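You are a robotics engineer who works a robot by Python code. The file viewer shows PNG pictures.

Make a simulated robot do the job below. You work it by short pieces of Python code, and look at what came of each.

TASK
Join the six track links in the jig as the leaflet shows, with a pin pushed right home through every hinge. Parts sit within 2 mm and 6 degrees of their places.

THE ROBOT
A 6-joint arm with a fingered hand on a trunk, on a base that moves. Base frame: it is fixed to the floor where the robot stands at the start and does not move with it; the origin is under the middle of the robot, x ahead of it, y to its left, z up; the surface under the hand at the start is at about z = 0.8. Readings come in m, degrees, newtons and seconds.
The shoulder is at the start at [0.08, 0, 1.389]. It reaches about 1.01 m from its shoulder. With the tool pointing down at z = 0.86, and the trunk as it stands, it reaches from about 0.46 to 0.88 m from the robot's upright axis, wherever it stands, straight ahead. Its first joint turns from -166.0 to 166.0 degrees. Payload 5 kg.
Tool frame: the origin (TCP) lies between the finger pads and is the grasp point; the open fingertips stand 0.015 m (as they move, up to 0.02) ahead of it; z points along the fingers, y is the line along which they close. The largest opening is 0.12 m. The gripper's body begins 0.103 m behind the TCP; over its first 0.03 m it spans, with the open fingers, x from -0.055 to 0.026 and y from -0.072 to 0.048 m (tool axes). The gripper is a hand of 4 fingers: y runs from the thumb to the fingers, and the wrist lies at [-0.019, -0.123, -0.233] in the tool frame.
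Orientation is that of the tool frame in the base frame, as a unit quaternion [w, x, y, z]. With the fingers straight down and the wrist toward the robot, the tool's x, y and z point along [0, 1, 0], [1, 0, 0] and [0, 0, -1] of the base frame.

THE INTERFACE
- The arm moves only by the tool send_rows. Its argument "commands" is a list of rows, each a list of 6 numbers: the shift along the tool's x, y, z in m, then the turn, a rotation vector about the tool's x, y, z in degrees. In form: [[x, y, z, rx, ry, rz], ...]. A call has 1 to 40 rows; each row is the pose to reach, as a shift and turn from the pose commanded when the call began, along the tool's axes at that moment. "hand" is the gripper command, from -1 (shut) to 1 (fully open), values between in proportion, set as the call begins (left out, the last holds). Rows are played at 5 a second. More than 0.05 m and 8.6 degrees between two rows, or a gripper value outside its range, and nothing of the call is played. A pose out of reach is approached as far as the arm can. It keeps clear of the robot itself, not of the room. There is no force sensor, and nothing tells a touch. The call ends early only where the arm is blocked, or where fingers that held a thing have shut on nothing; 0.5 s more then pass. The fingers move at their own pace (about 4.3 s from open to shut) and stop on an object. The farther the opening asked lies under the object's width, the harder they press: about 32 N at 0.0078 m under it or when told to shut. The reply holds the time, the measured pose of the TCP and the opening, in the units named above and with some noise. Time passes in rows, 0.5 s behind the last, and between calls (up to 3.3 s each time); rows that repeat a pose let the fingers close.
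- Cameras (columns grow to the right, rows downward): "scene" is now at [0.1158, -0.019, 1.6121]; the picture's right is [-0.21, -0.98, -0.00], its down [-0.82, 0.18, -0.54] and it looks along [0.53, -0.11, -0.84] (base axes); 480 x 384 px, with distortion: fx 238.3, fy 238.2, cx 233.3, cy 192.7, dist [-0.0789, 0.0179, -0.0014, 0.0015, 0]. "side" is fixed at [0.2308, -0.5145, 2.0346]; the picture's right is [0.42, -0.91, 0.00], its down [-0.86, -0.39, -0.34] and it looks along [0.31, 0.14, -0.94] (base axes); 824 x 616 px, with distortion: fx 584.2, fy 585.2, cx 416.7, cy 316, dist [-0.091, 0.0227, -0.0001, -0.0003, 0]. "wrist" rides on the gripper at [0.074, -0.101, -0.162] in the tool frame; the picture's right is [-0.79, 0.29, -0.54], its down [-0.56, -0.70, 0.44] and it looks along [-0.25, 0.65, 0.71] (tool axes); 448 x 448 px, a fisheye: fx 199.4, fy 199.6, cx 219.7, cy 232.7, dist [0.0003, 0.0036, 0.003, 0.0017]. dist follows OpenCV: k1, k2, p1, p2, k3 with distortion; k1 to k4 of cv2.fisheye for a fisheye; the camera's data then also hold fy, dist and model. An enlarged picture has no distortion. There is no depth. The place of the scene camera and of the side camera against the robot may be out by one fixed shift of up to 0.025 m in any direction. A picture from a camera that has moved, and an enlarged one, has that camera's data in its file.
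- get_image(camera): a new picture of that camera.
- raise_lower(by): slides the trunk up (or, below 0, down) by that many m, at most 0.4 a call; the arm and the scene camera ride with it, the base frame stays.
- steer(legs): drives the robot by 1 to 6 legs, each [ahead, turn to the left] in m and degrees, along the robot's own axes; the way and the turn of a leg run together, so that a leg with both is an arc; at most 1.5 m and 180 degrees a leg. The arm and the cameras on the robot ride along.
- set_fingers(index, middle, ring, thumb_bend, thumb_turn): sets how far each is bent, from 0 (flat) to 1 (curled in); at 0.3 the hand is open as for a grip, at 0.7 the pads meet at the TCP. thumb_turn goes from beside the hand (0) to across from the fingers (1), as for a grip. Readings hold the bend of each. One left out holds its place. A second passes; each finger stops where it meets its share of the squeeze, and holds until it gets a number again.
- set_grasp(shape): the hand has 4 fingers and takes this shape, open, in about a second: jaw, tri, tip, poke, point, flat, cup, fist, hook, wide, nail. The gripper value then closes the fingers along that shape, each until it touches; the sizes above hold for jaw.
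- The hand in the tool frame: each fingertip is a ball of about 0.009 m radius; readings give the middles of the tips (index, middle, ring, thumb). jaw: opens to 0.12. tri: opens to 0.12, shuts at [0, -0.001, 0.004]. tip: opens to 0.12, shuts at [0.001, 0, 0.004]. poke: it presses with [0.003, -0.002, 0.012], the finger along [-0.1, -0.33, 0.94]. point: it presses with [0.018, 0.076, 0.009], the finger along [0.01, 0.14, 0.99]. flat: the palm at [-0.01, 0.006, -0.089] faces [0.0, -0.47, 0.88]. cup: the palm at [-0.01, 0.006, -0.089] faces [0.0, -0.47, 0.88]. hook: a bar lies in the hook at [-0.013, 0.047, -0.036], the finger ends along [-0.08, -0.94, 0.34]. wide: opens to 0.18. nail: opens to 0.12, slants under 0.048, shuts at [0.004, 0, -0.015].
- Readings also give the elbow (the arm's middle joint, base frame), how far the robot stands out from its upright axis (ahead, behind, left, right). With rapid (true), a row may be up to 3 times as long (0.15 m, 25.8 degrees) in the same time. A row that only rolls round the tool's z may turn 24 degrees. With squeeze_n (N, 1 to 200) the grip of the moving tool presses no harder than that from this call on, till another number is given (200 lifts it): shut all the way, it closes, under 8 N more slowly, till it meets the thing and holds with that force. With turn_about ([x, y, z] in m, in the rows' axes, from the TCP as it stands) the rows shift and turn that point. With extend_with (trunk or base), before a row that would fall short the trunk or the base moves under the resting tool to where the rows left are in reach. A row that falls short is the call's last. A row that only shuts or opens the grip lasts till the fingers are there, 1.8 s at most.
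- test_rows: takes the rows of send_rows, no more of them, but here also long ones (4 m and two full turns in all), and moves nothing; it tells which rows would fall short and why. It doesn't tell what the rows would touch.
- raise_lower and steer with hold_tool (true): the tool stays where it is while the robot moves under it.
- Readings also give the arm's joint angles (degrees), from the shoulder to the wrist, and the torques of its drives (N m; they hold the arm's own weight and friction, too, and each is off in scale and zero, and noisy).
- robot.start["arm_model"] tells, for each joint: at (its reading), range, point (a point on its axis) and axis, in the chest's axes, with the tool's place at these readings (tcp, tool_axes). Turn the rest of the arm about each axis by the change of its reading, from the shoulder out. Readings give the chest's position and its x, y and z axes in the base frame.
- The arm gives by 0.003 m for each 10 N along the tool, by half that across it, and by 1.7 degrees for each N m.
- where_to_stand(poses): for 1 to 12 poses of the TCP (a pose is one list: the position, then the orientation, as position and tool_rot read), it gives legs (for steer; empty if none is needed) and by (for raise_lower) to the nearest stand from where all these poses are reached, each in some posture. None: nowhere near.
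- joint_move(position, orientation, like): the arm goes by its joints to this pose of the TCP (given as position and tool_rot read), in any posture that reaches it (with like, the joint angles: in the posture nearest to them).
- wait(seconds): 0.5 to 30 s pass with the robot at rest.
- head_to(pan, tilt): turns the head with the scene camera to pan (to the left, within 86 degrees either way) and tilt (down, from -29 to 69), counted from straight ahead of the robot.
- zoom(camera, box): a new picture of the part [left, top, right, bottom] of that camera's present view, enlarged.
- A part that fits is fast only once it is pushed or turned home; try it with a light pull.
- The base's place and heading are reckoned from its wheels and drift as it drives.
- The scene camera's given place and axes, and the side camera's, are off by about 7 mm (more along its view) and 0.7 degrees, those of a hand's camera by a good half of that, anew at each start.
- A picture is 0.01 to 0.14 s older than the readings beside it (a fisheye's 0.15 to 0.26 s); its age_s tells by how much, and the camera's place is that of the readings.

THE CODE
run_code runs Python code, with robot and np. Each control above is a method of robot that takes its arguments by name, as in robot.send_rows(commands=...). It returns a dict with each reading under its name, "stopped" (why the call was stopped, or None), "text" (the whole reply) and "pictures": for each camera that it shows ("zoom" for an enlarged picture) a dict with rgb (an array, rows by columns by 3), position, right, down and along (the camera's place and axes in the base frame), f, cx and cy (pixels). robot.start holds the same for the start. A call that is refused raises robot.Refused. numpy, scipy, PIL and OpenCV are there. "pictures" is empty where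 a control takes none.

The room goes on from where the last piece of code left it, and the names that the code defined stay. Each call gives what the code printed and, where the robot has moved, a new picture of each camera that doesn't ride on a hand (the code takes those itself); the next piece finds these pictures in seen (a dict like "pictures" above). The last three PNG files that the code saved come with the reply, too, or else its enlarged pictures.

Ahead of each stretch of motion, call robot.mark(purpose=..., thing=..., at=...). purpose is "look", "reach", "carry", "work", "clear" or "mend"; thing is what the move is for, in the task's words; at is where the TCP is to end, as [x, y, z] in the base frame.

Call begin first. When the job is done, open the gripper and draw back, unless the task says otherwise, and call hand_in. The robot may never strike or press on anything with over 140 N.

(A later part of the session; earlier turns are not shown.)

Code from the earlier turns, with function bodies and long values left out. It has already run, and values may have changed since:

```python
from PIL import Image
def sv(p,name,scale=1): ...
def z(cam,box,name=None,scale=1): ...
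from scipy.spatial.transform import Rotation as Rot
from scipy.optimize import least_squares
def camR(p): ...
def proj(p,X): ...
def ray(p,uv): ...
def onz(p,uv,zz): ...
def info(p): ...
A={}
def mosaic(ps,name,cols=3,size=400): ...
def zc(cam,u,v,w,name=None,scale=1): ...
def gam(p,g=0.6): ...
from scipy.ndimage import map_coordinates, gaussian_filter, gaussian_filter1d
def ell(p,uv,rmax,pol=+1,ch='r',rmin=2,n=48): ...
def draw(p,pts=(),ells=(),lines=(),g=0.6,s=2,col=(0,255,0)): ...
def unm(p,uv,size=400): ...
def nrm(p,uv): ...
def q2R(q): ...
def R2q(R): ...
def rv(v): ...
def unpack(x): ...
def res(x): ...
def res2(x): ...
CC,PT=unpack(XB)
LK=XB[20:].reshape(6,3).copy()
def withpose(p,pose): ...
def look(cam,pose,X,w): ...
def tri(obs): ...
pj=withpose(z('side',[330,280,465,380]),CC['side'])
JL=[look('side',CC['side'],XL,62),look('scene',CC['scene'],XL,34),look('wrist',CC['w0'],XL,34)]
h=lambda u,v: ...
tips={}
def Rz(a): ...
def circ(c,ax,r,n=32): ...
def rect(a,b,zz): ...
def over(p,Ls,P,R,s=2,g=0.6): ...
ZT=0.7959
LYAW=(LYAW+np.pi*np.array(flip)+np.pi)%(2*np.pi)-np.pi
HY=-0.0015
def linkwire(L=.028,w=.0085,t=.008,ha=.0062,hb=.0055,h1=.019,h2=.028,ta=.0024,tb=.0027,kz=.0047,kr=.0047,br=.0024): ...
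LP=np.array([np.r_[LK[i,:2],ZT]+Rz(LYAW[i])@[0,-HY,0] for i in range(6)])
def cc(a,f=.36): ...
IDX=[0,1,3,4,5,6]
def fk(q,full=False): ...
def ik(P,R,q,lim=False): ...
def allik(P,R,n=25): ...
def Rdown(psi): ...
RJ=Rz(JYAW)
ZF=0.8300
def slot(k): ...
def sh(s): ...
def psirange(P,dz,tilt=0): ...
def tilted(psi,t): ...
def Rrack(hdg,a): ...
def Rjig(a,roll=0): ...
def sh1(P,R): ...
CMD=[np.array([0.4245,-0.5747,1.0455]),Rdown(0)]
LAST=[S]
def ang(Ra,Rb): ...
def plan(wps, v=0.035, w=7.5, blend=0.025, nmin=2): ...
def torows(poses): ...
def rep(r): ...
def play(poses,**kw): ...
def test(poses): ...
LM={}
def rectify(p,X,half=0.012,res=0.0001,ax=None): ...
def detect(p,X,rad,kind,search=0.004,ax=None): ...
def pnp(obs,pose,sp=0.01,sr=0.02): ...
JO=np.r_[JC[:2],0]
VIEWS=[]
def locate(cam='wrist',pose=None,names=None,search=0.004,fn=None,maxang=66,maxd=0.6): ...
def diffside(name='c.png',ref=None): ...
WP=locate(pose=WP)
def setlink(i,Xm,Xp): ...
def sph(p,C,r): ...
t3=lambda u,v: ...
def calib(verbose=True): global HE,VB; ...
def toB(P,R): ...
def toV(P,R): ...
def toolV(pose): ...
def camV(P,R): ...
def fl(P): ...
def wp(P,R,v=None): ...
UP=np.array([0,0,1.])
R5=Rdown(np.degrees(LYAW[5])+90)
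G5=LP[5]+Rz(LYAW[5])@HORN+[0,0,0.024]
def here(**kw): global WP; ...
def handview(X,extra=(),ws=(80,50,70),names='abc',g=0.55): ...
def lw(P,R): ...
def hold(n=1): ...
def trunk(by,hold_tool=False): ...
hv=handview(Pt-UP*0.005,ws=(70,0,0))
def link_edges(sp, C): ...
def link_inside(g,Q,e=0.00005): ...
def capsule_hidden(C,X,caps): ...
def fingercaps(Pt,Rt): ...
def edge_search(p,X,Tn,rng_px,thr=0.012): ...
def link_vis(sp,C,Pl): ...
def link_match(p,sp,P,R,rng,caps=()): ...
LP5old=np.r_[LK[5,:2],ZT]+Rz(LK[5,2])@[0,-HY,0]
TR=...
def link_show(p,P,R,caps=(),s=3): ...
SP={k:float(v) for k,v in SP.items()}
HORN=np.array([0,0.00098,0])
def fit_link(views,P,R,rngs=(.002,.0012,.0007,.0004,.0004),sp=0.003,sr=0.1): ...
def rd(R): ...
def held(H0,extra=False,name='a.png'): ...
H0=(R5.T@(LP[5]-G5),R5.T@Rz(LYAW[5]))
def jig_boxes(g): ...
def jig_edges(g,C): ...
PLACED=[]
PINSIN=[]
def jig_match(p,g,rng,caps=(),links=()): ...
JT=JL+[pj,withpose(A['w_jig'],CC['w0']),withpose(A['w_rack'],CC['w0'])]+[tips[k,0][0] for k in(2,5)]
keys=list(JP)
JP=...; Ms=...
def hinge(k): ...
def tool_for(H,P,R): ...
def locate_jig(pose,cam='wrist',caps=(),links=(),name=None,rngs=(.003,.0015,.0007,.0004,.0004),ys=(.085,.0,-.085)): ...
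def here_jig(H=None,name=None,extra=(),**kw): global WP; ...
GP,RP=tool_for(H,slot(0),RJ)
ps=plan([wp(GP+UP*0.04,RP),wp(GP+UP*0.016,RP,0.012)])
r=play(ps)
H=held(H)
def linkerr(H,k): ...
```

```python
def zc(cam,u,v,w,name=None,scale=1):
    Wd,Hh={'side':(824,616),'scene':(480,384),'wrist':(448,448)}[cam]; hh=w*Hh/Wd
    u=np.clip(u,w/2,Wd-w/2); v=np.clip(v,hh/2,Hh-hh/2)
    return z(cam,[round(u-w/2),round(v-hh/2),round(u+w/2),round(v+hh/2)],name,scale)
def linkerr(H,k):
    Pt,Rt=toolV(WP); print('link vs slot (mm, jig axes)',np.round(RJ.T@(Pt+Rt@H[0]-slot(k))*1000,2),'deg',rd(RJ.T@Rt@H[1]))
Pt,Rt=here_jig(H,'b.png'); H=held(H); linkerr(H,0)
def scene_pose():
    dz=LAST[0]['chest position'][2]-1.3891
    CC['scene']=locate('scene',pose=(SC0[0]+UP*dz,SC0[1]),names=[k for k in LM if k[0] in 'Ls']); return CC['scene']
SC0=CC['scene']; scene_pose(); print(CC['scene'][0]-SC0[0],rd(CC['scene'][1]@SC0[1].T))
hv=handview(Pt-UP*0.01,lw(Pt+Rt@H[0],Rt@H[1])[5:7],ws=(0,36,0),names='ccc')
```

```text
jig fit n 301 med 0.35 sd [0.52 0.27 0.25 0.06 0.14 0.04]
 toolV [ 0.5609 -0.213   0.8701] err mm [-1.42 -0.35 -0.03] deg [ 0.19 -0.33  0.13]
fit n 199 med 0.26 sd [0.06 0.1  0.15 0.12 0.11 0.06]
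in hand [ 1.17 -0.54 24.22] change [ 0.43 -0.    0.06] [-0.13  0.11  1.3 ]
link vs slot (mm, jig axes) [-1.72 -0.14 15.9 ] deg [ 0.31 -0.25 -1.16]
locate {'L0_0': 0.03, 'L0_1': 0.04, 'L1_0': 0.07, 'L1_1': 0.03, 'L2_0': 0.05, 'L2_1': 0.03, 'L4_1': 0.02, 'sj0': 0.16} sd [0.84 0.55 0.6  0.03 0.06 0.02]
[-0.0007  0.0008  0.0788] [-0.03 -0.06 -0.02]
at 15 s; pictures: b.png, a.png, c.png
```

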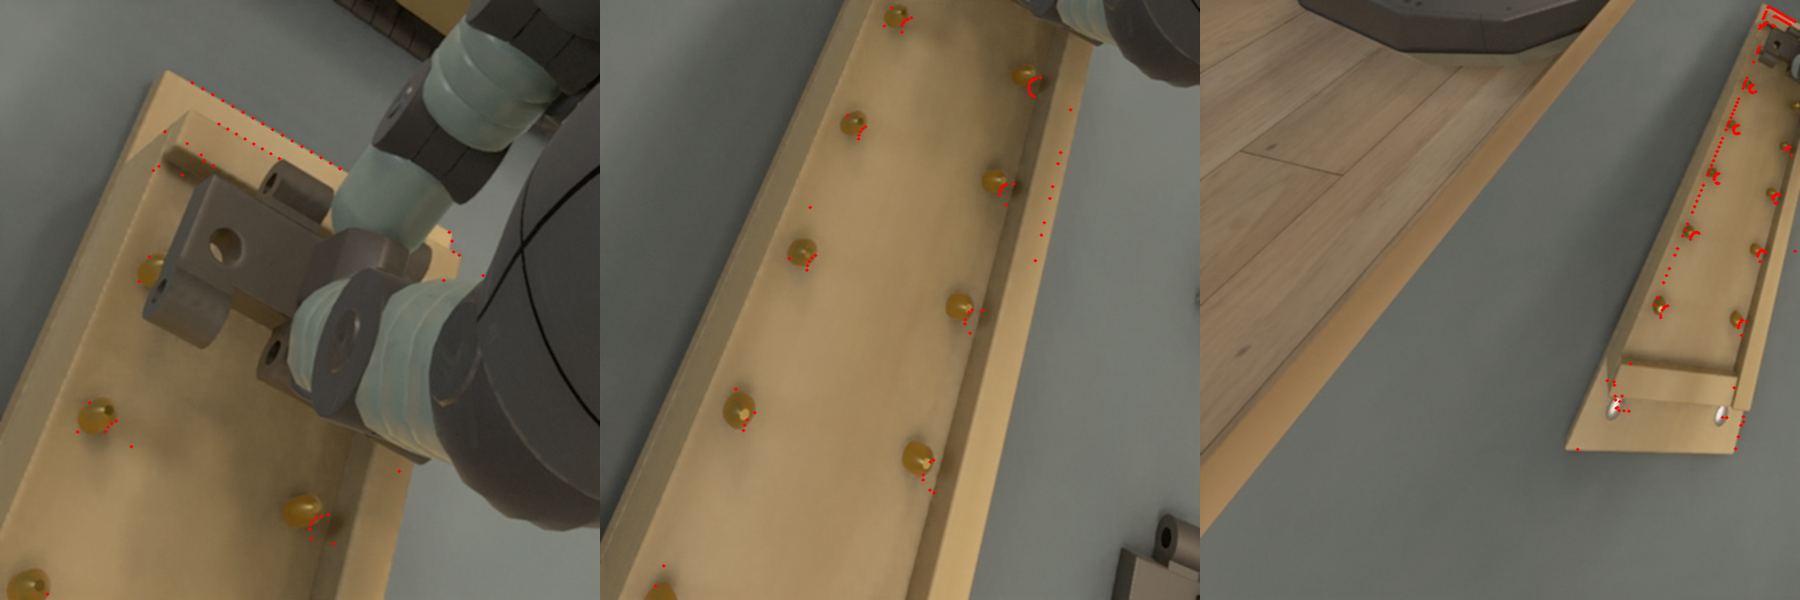

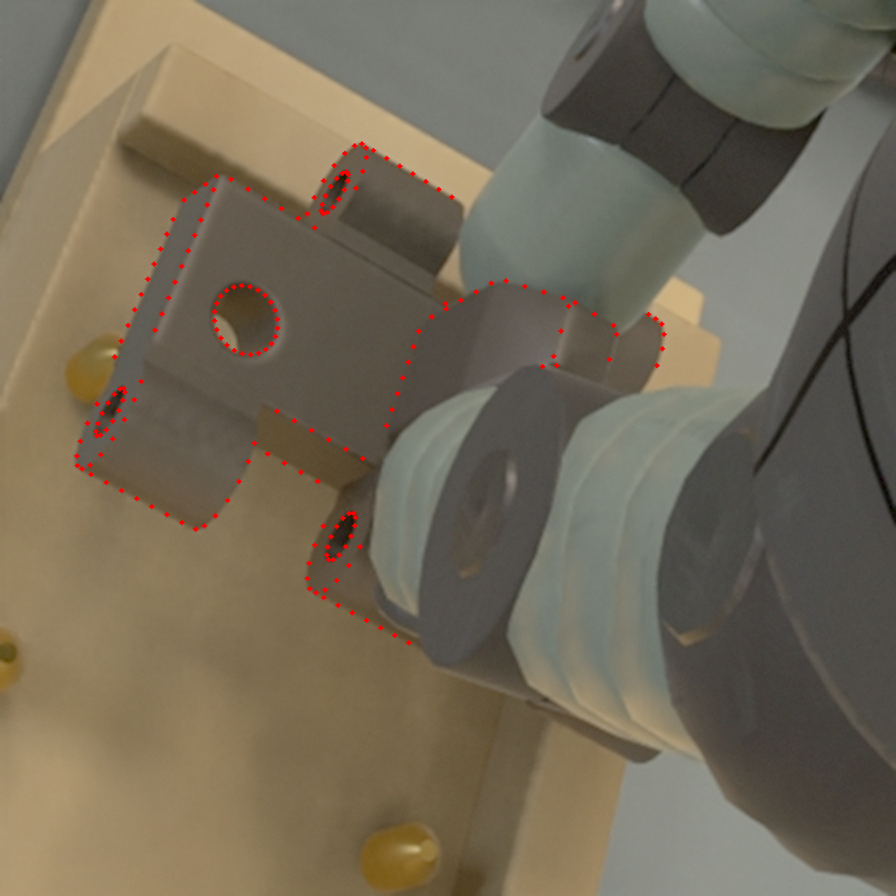

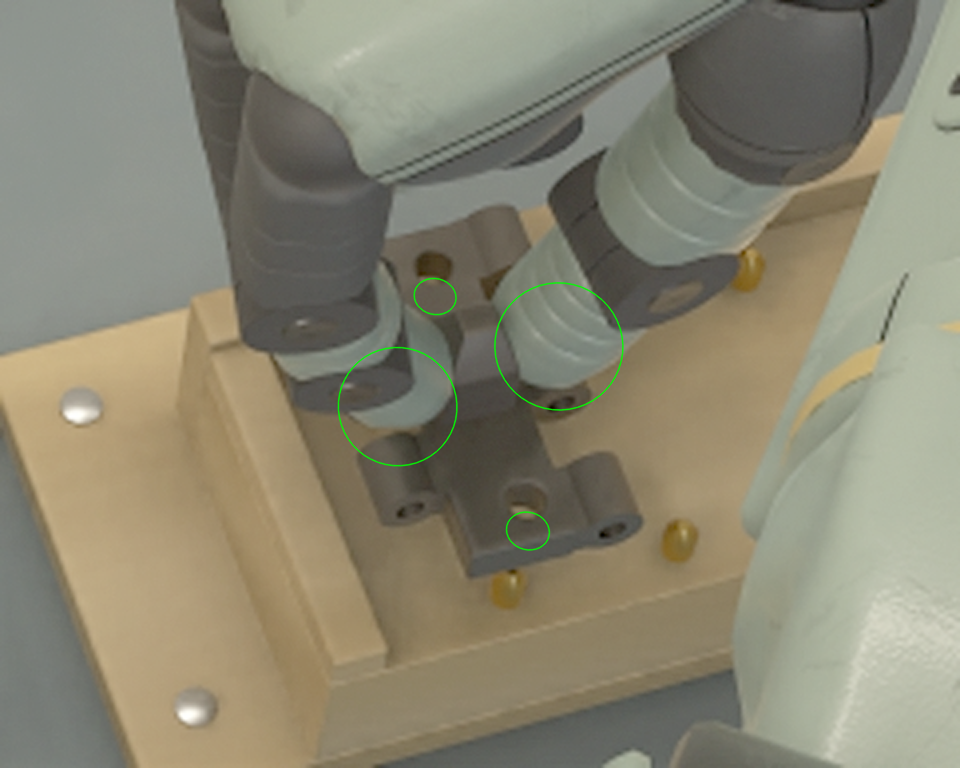

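```python
VIEWS.pop()
def coarse_jig(pose,caps,links,rng=0.008):
    p=look('wrist',pose,CMD[0]*[1,1,0]*0.5+(JO)*0.5+UP*ZF,170)
    g=gaussian_filter(np.log(p['rgb'].astype(float)+15),(1.2,1.2,0)); gy,gx=np.gradient(g,axis=(0,1))
    C=RJ.T@(pose[0]-JO); Pl,Tl=jig_edges(JP,C); X=JO+Pl@RJ.T; keep=(~capsule_hidden(pose[0],X,caps))&((X-pose[0])@pose[1][:,2]>0.03); X=X[keep]; Tl=Tl[keep]@RJ.T
    tv=proj(p,X+Tl*1e-4)-proj(p,X); tv/=np.linalg.norm(tv,axis=1)[:,None]; best=[]
    for dx in np.arange(-rng,rng+1e-6,.0007):
        for dy in np.arange(-rng,rng+1e-6,.0007):
            uv=np.round(proj(p,X-[dx,dy,0])).astype(int); ok=((uv>=0)&(uv<448)).all(1); u,v=uv[ok].T
            best.append((np.minimum(np.abs(gx[v,u]*-tv[ok,1:2]+gy[v,u]*tv[ok,0:1]).max(1),0.04).sum(),dx,dy))
    b=max(best); print('coarse',np.round(b,4)); return (pose[0]+[b[1],b[2],0],pose[1])
def here_jig(H=None,name=None,extra=(),**kw):
    global WP
    Pc,Rc=toV(*CMD); pose=coarse_jig(camV(Pc,Rc),fingercaps(Pc,Rc),[]); P1,R1=toolV(pose)
    WP=locate_jig(pose,caps=fingercaps(P1,R1)+list(extra),links=[] if H is None else [(P1+R1@H[0],R1@H[1])],name=name,rngs=(.002,.0012,.0007,.0004,.0004),**kw); Pt,Rt=toolV(WP)
    VIEWS.append(dict(cmd=(CMD[0].copy(),CMD[1].copy()),pose=WP,q=LAST[0]['joint angles']))
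    print(' toolV',Pt,'err mm',np.round((Pt-Pc)*1000,2),'deg',rd(Rt@Rc.T)); return Pt,Rt
Pt,Rt=here_jig(H,'b.png'); H=held(H); linkerr(H,0)
hv=handview(Pt-UP*0.01,lw(Pt+Rt@H[0],Rt@H[1])[5:7],ws=(0,36,0),names='ccc')
```

```text
coarse [16.411   0.0053 -0.0017]
jig fit n 796 med 0.26 sd [0.27 0.14 0.11 0.03 0.07 0.02]
 toolV [ 0.5662 -0.2142  0.8731] err mm [ 3.83 -1.52  2.96] deg [-0.18  0.18 -0.01]
fit n 198 med 0.27 sd [0.05 0.09 0.15 0.12 0.1  0.05]
in hand [ 1.17 -0.53 24.24] change [0.   0.   0.02] [ 0.03  0.03 -0.01]
link vs slot (mm, jig axes) [ 3.18 -1.87 18.87] deg [-0.05  0.32 -1.3 ]
at 15 s; pictures: b.png, a.png, c.png
```

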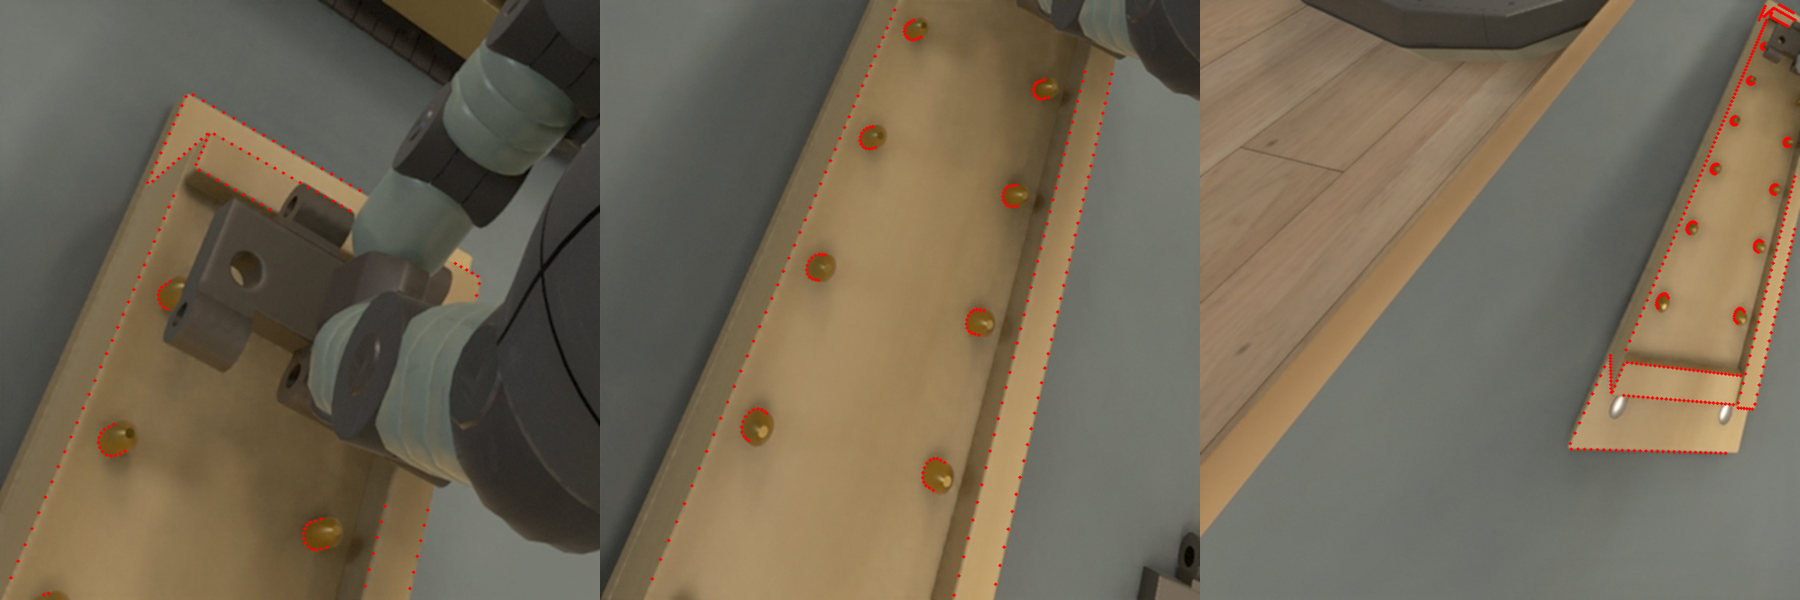

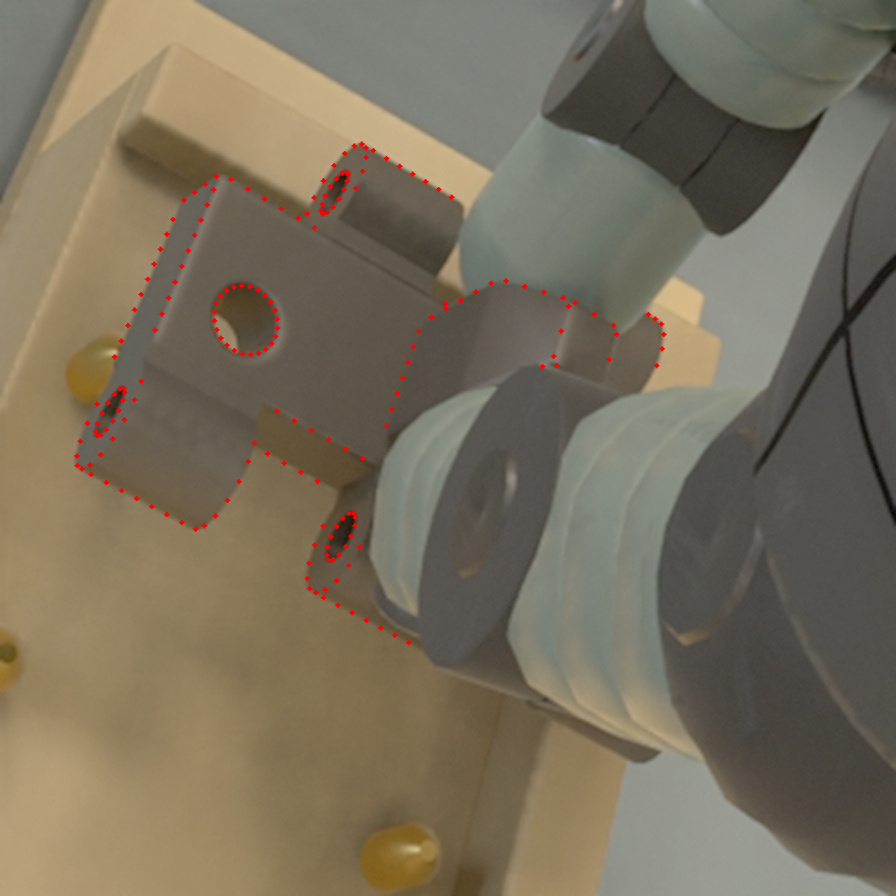

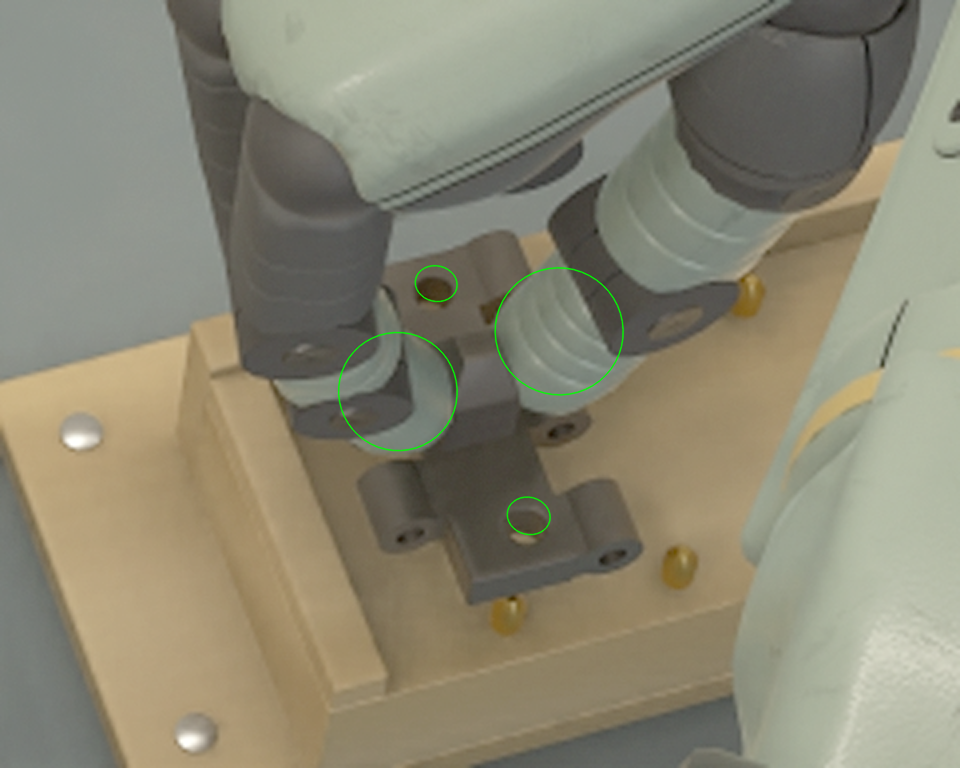

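```python
def bigcaps(Pt,Rt):
    f=lambda v:Pt+Rt@np.array(v); tp=np.array(LAST[0]['fingertips'])
    q=np.radians(np.array(LAST[0]['joint angles'])[IDX]); _,_,J=fk(q,True); dz=UP*(LAST[0]['chest position'][2]-1.3891)
    return fingercaps(Pt,Rt)+[(f(tp[0]+[0,.012,-.03]),f([.01,.035,-.06]),.012,.013),(f([.01,.035,-.06]),f([.01,.02,-.10]),.013,.016),(f([-.02,.035,-.05]),f([-.03,.02,-.10]),.024,.026),(f([-.015,.01,-.11]),f([-.019,-.08,-.175]),.042,.048),(f([-.019,-.08,-.175]),J[4][0]+dz,.05,.06),(J[4][0]+dz,J[2][0]+dz,.05,.06),(J[2][0]+dz,J[1][0]+dz,.06,.06)]
caps=bigcaps(Pt,Rt)
SCJ=locate_jig(CC['scene'],'scene',caps,[(Pt+Rt@H[0],Rt@H[1])],name='b.png',rngs=(.001,.0006,.0005),ys=(.085,))
print(SCJ[0]-CC['scene'][0], rd(SCJ[1]@CC['scene'][1].T))
P,R=Pt+Rt@H[0],Rt@H[1]
p2=look('scene',SCJ,P,30); print(proj(p2,P)-proj(withpose(p2,CC['scene']),P))
p1=look('wrist',WP,P+R@[0,0,.008],66)
P2,R2=fit_link([(p1,fingercaps(Pt,Rt)),(p2,caps[:7])],P,R)
print(RJ.T@(P2-slot(0))*1000,rd(RJ.T@R2),'in hand',Rt.T@(P2-Pt)*1000)
mosaic([link_show(p1,P2,R2,fingercaps(Pt,Rt)),link_show(p2,P2,R2,caps[:7])],'a.png',2,700)
v=VIEWS[:]; W2=locate(pose=WP); VIEWS[:]=v; print((W2[0]-WP[0])*1000,(toolV(W2)[0]-Pt)*1000)
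```

```text
jig fit n 139 med 0.24 sd [2.17 2.04 1.33 0.12 0.13 0.06]
[ 0.0025 -0.0023  0.0008] [ 0.14  0.15 -0.02]
[[-0.7794 -0.3278]]
fit n 324 med 0.34 sd [0.02 0.03 0.04 0.1  0.11 0.05]
[ 3.539  -1.3033 17.9332] [ 0.55  0.23 -1.18] in hand [ 0.8531  0.0642 25.1765]
locate {'L2_1': 0.01, 'L3_1': 0.04, 'sj2': 0.15, 'sj3': 0.09} sd [1.36 0.63 1.6  0.12 0.38 0.09]
 cam in cmd tool [ 0.0738 -0.1072 -0.1641] vs nominal [-0.745  -5.7131  3.278 ] [-0.0188  0.3303  0.146 ]
[-0.4258 -0.9614 -0.8757] [ 0.074  -0.1988 -0.1832]
at 15 s; pictures: b.png, a.png
```

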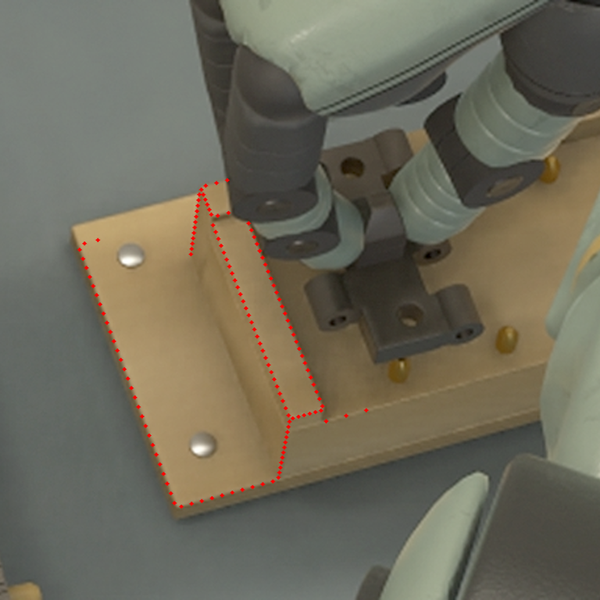

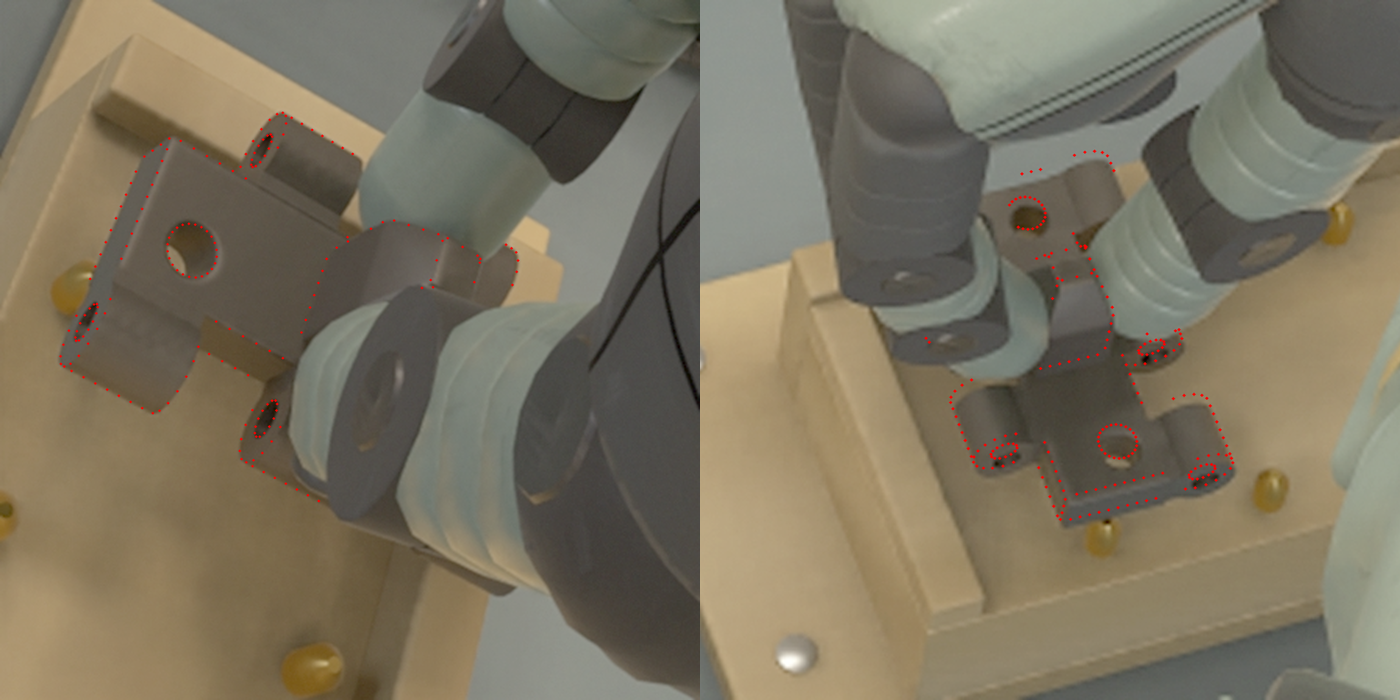

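```python
VIEWS.pop()
def settle(t=0.5):
    r=robot.wait(seconds=t); LAST[0]=r; return r
rep(settle())
Pt,Rt=here_jig(H); H=held(H); linkerr(H,0)
scene_pose(); P,R=Pt+Rt@H[0],Rt@H[1]; caps=bigcaps(Pt,Rt)
p2=look('scene',CC['scene'],P,30); p1=look('wrist',WP,P+R@[0,0,.008],66)
P2,R2=fit_link([(p1,fingercaps(Pt,Rt)),(p2,caps[:7])],P,R)
print(RJ.T@(P2-slot(0))*1000,rd(RJ.T@R2),'in hand',Rt.T@(P2-Pt)*1000)
mosaic([link_show(p1,P2,R2,fingercaps(Pt,Rt)),link_show(p2,P2,R2,caps[:7])],'a.png',2,700)
```

```text
t 15.9 stopped None pos [0.5641, -0.2089, 0.8748] d(mm) [0.6 0.1 0.5] drot [-0.2  -0.17 -0.05] gap 0.0075
  q [33.3, 34.3, 0.0, 54.7, 31.5, -108.0, -119.0] tq [-0.85, 23.88, 2.64, 10.13, 1.17, -0.69, 0.28] chest [-0.0002, -0.0014, 1.4693] 
  tips [[0.0029, 0.0127, 0.0051], [-0.011, -0.0031, -0.0693], [-0.0337, -0.0054, -0.0775], [-0.0005, -0.0132, 0.0029]]
coarse [17.0781  0.0046 -0.0017]
jig fit n 788 med 0.25 sd [0.26 0.14 0.11 0.03 0.07 0.02]
 toolV [ 0.5662 -0.2143  0.8712] err mm [ 3.86 -1.66  1.  ] deg [-0.22  0.17 -0.07]
fit n 200 med 0.27 sd [0.06 0.09 0.15 0.12 0.11 0.05]
in hand [ 1.17 -0.54 24.21] change [ 0.   -0.01 -0.03] [-0.02 -0.04  0.01]
link vs slot (mm, jig axes) [ 3.21 -2.02 16.95] deg [-0.07  0.27 -1.37]
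locate {'L0_0': 0.01, 'L0_1': 0.02, 'L1_0': 0.01, 'L1_1': 0.02, 'L2_0': 0.02, 'L2_1': 0.01, 'L4_0': 0.06, 'L4_1': 0.06} sd [0.83 0.59 0.6  0.03 0.06 0.02]
fit n 420 med 0.49 sd [0.02 0.02 0.04 0.1  0.08 0.04]
[ 3.2234 -1.9093 16.7223] [ 0.08  0.34 -1.34] in hand [ 1.1646 -0.4245 24.4407]
at 16 s; pictures: scene, side, a.png
```

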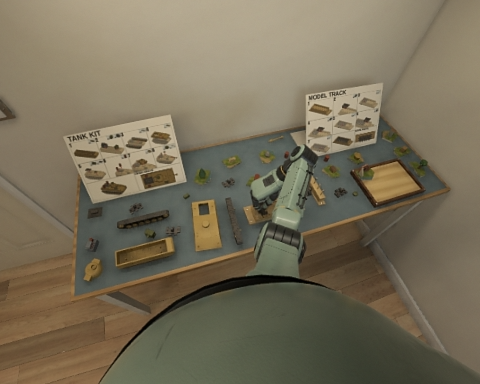

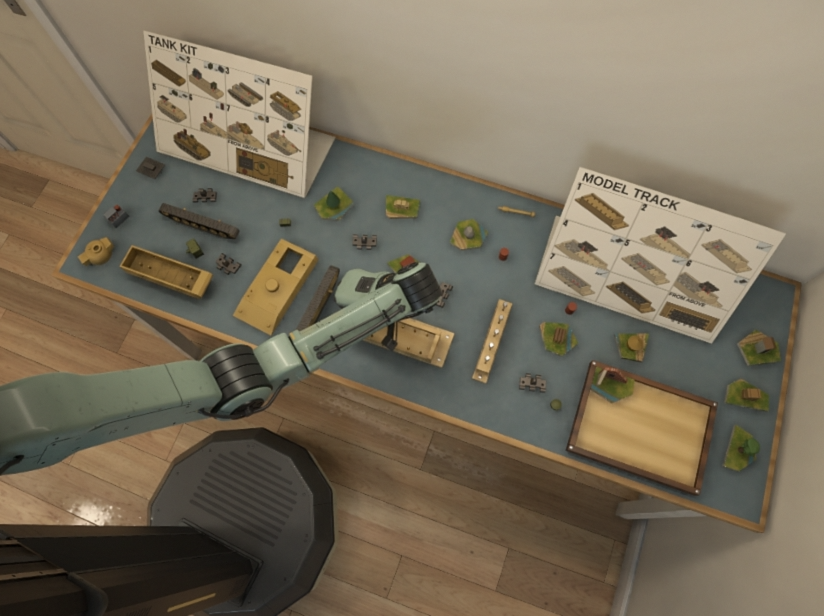

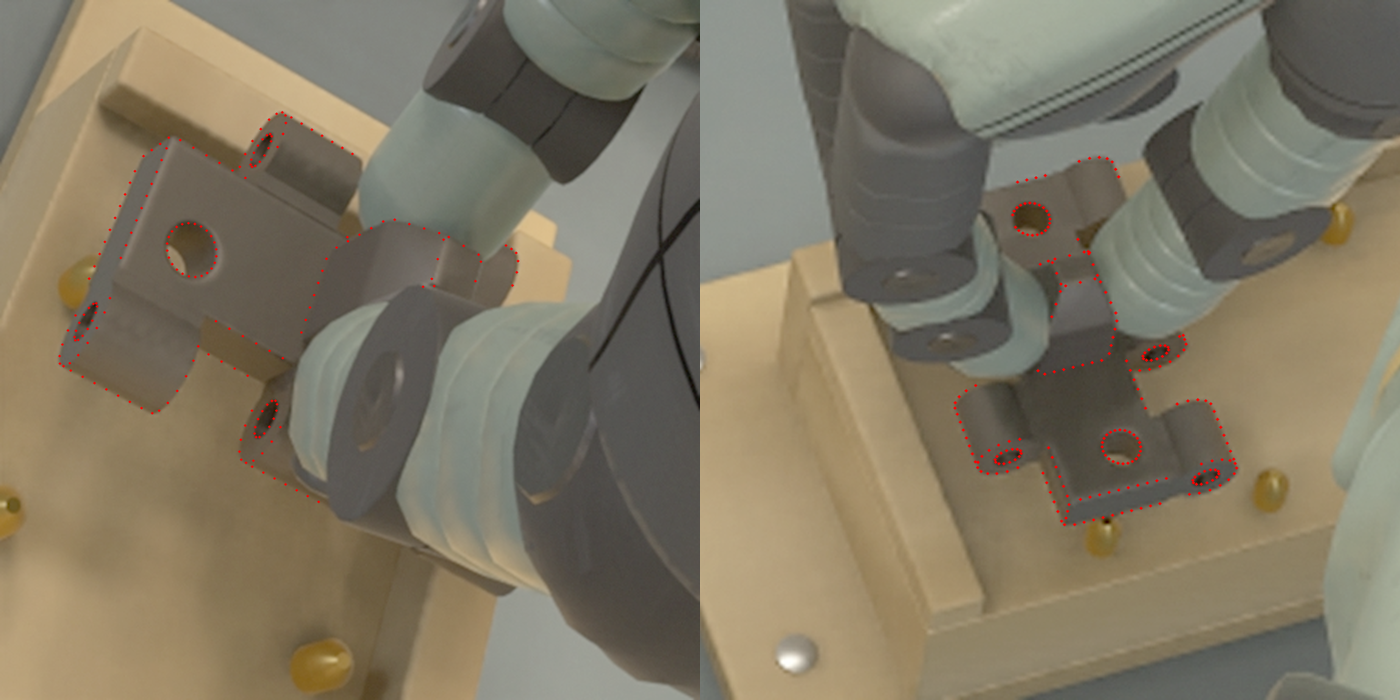

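```python
LOC=[None,None]
def sync():
    Pt,Rt=toolV(WP); Pb,Rb=toB(Pt,Rt); LOC[0]=CMD[0]-Pb; LOC[1]=CMD[1]@Rb.T
def lp(P,R,v=None):
    b=toB(P,R); o=(b[0]+LOC[0],LOC[1]@b[1]); return o if v is None else o+(v,)
H=(Rt.T@(P2-Pt),Rt.T@R2); sync()
GP,RP=tool_for(H,slot(0),RJ)
r=play(plan([lp(GP+UP*0.0105,RP,0.006)])); settle()
Pt,Rt=here_jig(H); H=held(H); linkerr(H,0)
```

```text
t 16.9 stopped None pos [0.5594, -0.2074, 0.868] d(mm) [-0.6 -0.1 -0.1] drot [-0.16  0.31  0.09] gap 0.0075
  q [33.1, 34.1, 0.0, 54.0, 30.9, -107.9, -120.8] tq [-1.26, 25.14, 2.79, 9.45, 1.11, -0.66, 0.27] chest [-0.0002, -0.0014, 1.4693] 
  tips [[0.0029, 0.0127, 0.0051], [-0.011, -0.0031, -0.0693], [-0.0337, -0.0054, -0.0775], [0.0006, -0.0136, 0.0028]]
coarse [16.2463  0.0039 -0.0024]
jig fit n 755 med 0.26 sd [0.25 0.12 0.11 0.03 0.07 0.02]
 toolV [ 0.5623 -0.2127  0.865 ] err mm [ 3.47 -1.75  1.03] deg [-0.17  0.47  0.11]
fit n 194 med 0.28 sd [0.06 0.1  0.16 0.11 0.11 0.06]
in hand [ 1.34 -0.46 24.36] change [ 0.17 -0.03 -0.08] [ 0.16 -0.11  0.94]
link vs slot (mm, jig axes) [-0.7  -0.05 10.6 ] deg [-0.09  0.19 -0.76]
at 17 s; pictures: scene, side, a.png
```

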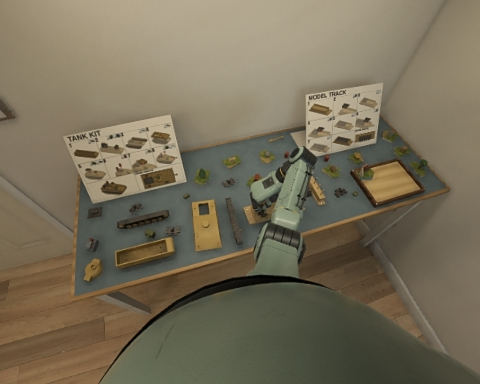

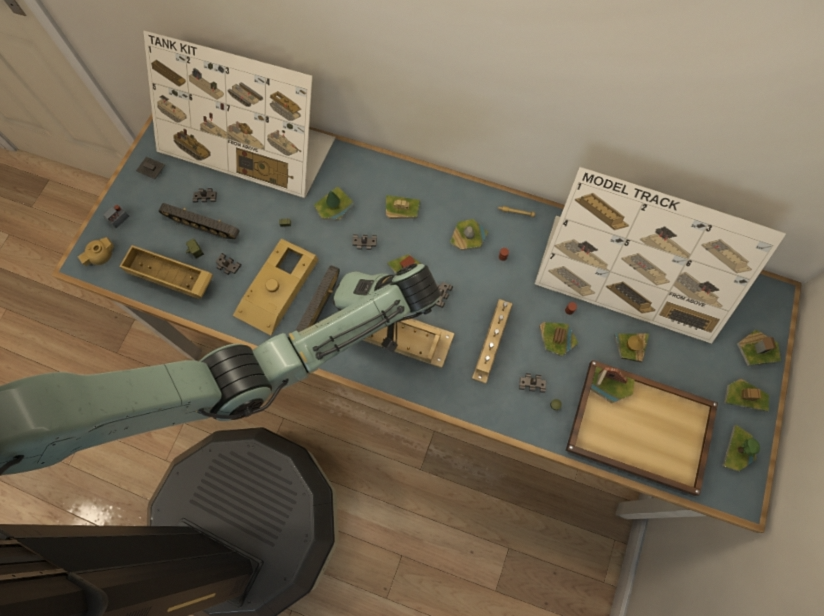

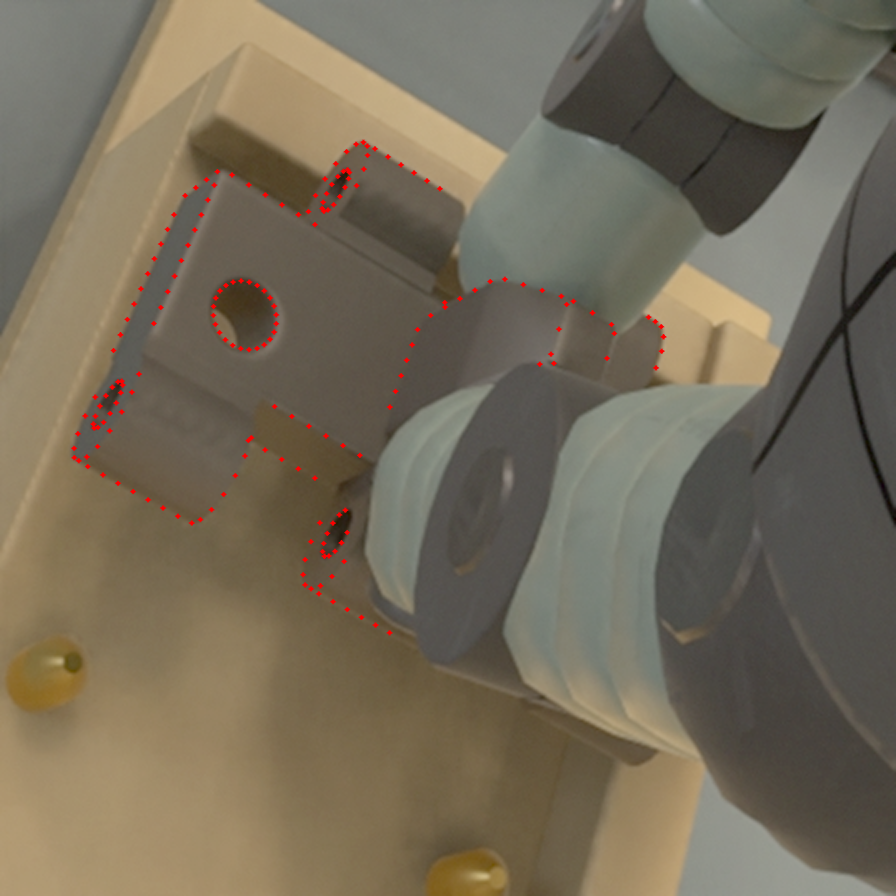

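```python
sync(); GP,RP=tool_for(H,slot(0)-RJ[:,0]*0.0001,RJ)
r=play(plan([lp(GP+UP*0.008,RP,0.004),lp(GP-UP*0.0004,RP,0.003)])); settle()
Pt,Rt=here_jig(H); VIEWS.pop(); H=held(H); linkerr(H,0)
```

```text
t 18.6 stopped None pos [0.5618, -0.2082, 0.8576] d(mm) [ 1.3 -1.   0.5] drot [-0.36 -0.08 -0.21] gap 0.0075
  q [33.1, 34.3, 0.0, 51.9, 30.6, -106.1, -122.5] tq [-1.1, 24.3, 2.54, 9.38, 0.94, -0.8, 0.29] chest [-0.0002, -0.0014, 1.4693] 
  tips [[0.0029, 0.0127, 0.0051], [-0.011, -0.0031, -0.0693], [-0.0337, -0.0054, -0.0775], [0.0006, -0.0136, 0.0028]]
coarse [15.5382  0.0039 -0.0024]
jig fit n 360 med 0.25 sd [0.21 0.14 0.14 0.04 0.06 0.02]
 toolV [ 0.5627 -0.2129  0.8543] err mm [ 3.38 -1.99  1.32] deg [-0.1   0.1  -0.09]
fit n 191 med 0.26 sd [0.06 0.1  0.15 0.14 0.11 0.06]
in hand [ 1.33 -0.46 24.04] change [-0.01 -0.01 -0.32] [-0.35 -0.06 -0.25]
link vs slot (mm, jig axes) [-0.04 -0.22  0.21] deg [ 0.38 -0.44  0.06]
at 19 s; pictures: scene, side, a.png
```

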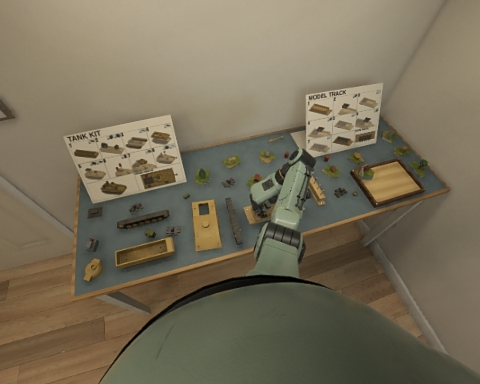

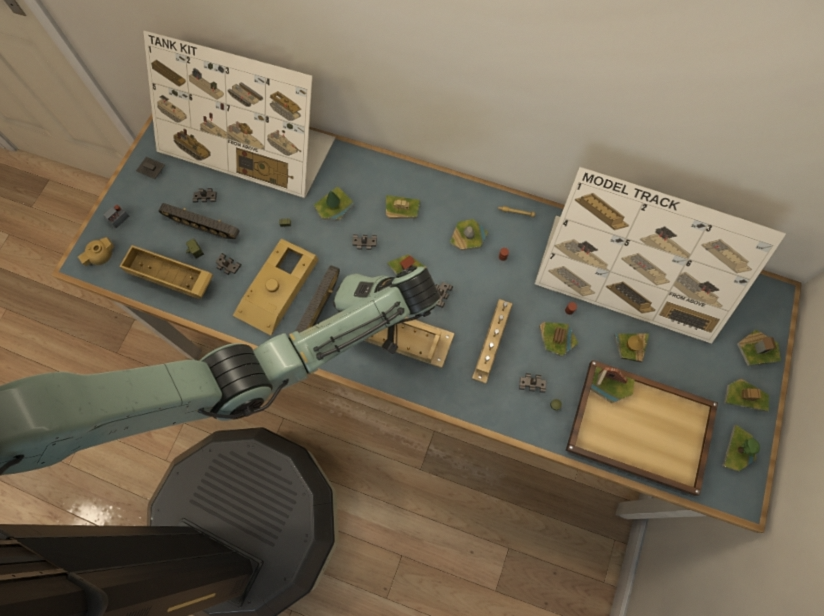

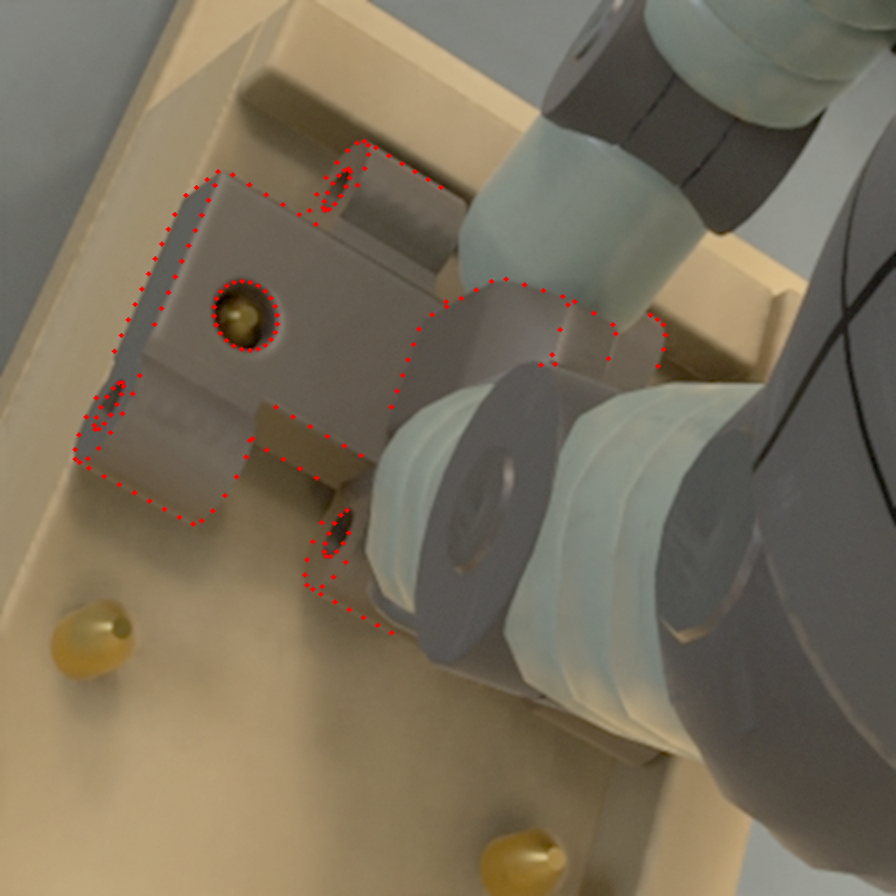

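```python
sync(); PLACED.append(0)
# reach test of the pin poses for a trunk 0.2 m lower
off=UP*0.2
tp_=[(hinge(0)-RJ[:,0]*0.075+UP*0.05+off,Rdown(0)),(hinge(0)-RJ[:,0]*0.075+off,Rjig(50)),(hinge(0)+off,Rjig(50)),(hinge(4)-RJ[:,0]*0.075+off,Rjig(50)),(np.array([0.59,-0.49,0.91])+off,Rrack(-50,50)),(np.array([0.72,-0.48,0.86])+off,Rrack(-50,50))]
test(tp_)
def remeasure(i):
    p=look('side',CC['side'],LP[i],50); Xs=[detect(p,LP[i]+Rz(LYAW[i])@[sx*.021,HY,.008],0.0032,'hole') for sx in(-1,1)]
    print('link',i,[(x[0],np.round((x[2]-LP[i]-Rz(LYAW[i])@[sx*.021,HY,.008])*1000,2)) for x,sx in zip(Xs,(-1,1))])
for i in range(5): remeasure(i)
calib()
def grasp_pose(i,tilt=0):
    R=tilted(np.degrees(LYAW[i]),tilt); return LP[i]+Rz(LYAW[i])@HORN+UP*0.0190-R@[0.0012,-0.0003,0.0042],R
G,RG=grasp_pose(3)
robot.mark(purpose='clear',thing='track link 1',at=fl(CMD[0]+UP*0.03))
OPEN=-0.55
r=play(hold(),hand=OPEN)
robot.mark(purpose='reach',thing='track link 2',at=fl(toB(G,RG)[0]))
ps=plan([(CMD[0]+UP*0.032,CMD[1],0.012),wp(G+UP*0.06,RG)]); r=test(ps); assert 'every row' in r['text']
r=play(ps)
r=trunk(-0.2,True); print(r['text'])
```

```text
test 6 every row is in reach
fingertips at the last pose, as now bent (base frame): [[0.73, -0.474, 1.055], [0.688, -0.447, 1.113], [0.692, -0.454, 1.136], [0.711, -0.49, 1.058]]
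link 0 [(True, array([ 0.02, -0.01,  0.  ])), (True, array([ 0.02, -0.  ,  0.  ]))]
link 1 [(True, array([-0.01, -0.02,  0.  ])), (True, array([-0.02,  0.  ,  0.  ]))]
link 2 [(True, array([-0.04, -0.01,  0.  ])), (True, array([-0.01, -0.02,  0.  ]))]
link 3 [(np.False_, array([0.51, 0.38, 0.  ])), (True, array([ 0.04, -0.04,  0.  ]))]
link 4 [(True, array([-0.02, -0.02,  0.  ])), (True, array([-0.03,  0.01,  0.  ]))]
x [ 1.56 -1.35 -4.62  0.28  0.44 -0.42 -1.85  4.77  4.33 -0.02 -0.    0.37  8.76  9.07]
sd [0.32 0.33 0.54 0.08 0.08 0.1  0.29 0.24 0.57 0.04 0.05 0.07 0.2  0.17]
[[-0.33  0.33 -0.39 -0.15 -0.11  0.07]
 [ 0.06 -0.27 -0.43 -0.08 -0.03  0.17]
 [-0.02  0.22 -0.29 -0.03  0.11 -0.05]
 [ 0.36 -0.08  0.53 -0.18  0.02 -0.05]
 [-0.06 -0.21  0.55 -0.12  0.33  0.13]]
[ 0.19  0.16  0.08 -0.01 -0.24 -0.31  0.4  -0.42 -0.38 -0.26  0.13]
t 20.8 stopped None pos [0.5619, -0.2083, 0.8576] d(mm) [ 1.4 -1.1  0.5] drot [-0.36 -0.08 -0.21] gap 0.0279
  q [33.1, 34.3, 0.0, 51.8, 30.6, -106.1, -122.5] tq [-1.08, 23.9, 2.49, 9.67, 1.15, -0.68, 0.31] chest [-0.0003, -0.0014, 1.4693] 
  tips [[0.0013, 0.0232, 0.0049], [-0.0104, -0.0037, -0.058], [-0.0328, -0.0092, -0.0655], [0.0, -0.0241, 0.0056]]
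test 17 every row is in reach
fingertips at the last pose, as now bent (base frame): [[0.728, -0.331, 0.879], [0.701, -0.343, 0.942], [0.696, -0.365, 0.95], [0.681, -0.332, 0.88]]
t 24.6 stopped None pos [0.7057, -0.3327, 0.8831] d(mm) [ 0.3 -1.  -0.3] drot [0.26 0.25 0.12] gap 0.0279
  q [35.0, 37.1, 0.0, 51.0, 24.0, -59.1, -42.3] tq [-1.27, 26.12, 2.18, 11.38, 0.83, 1.02, 0.21] chest [-0.0001, -0.0014, 1.4693] 
  tips [[0.0013, 0.0232, 0.0049], [-0.011, -0.0043, -0.0556], [-0.0328, -0.0092, -0.0655], [0.0, -0.0241, 0.0056]]
t 28.0 stopped None pos [0.7042, -0.3324, 0.8851] d(mm) [-1.2 -0.7  1.7] drot [0.02 0.   0.2 ] gap 0.0279
  q [35.0, 41.0, 0.0, 77.4, 20.4, -87.0, -30.6] tq [-1.2, 26.99, 2.64, 10.62, 0.85, 1.31, 0.26] chest [0.0003, 0.0001, 1.2715] 
  tips [[0.0013, 0.0232, 0.0049], [-0.011, -0.0043, -0.0556], [-0.0328, -0.0092, -0.0655], [0.0, -0.0241, 0.0056]]
time_s: 28.0
position: [0.7042, -0.3324, 0.8851]
tool_rot: [0.0, 0.705, 0.709, 0.0]
finger_gap: 0.0279
shape: tip
bend: [0.6, 0.93, 0.95, 0.61, 1.0]
fingertips: [[0.0013, 0.0232, 0.0049], [-0.011, -0.0043, -0.0556], [-0.0328, -0.0092, -0.0655], [0.0, -0.0241, 0.0056]]
joint angles: [35.0, 41.0, 0.0, 77.4, 20.4, -87.0, -30.6]
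joint torques: [-1.2, 26.99, 2.64, 10.62, 0.85, 1.31, 0.26]
elbow: [0.324, -0.17, 0.9888]
trunk travel left (down, up): [-0.548, 0.292]
robot x, y, heading: [-0.0006, 0.0067, -0.2]
stands out: [0.76, 0.296, 0.338, 0.406]
chest position: [0.0003, 0.0001, 1.2715]
chest axes: [[1.0, 0.0, 0.0], [0.0, 1.0, 0.0001], [0.0, -0.0001, 1.0]]
head pan, tilt: [-12.3, 57.2]
at 28 s; pictures: scene, side, 248_zoom.png, 249_zoom.png, 250_zoom.png
```

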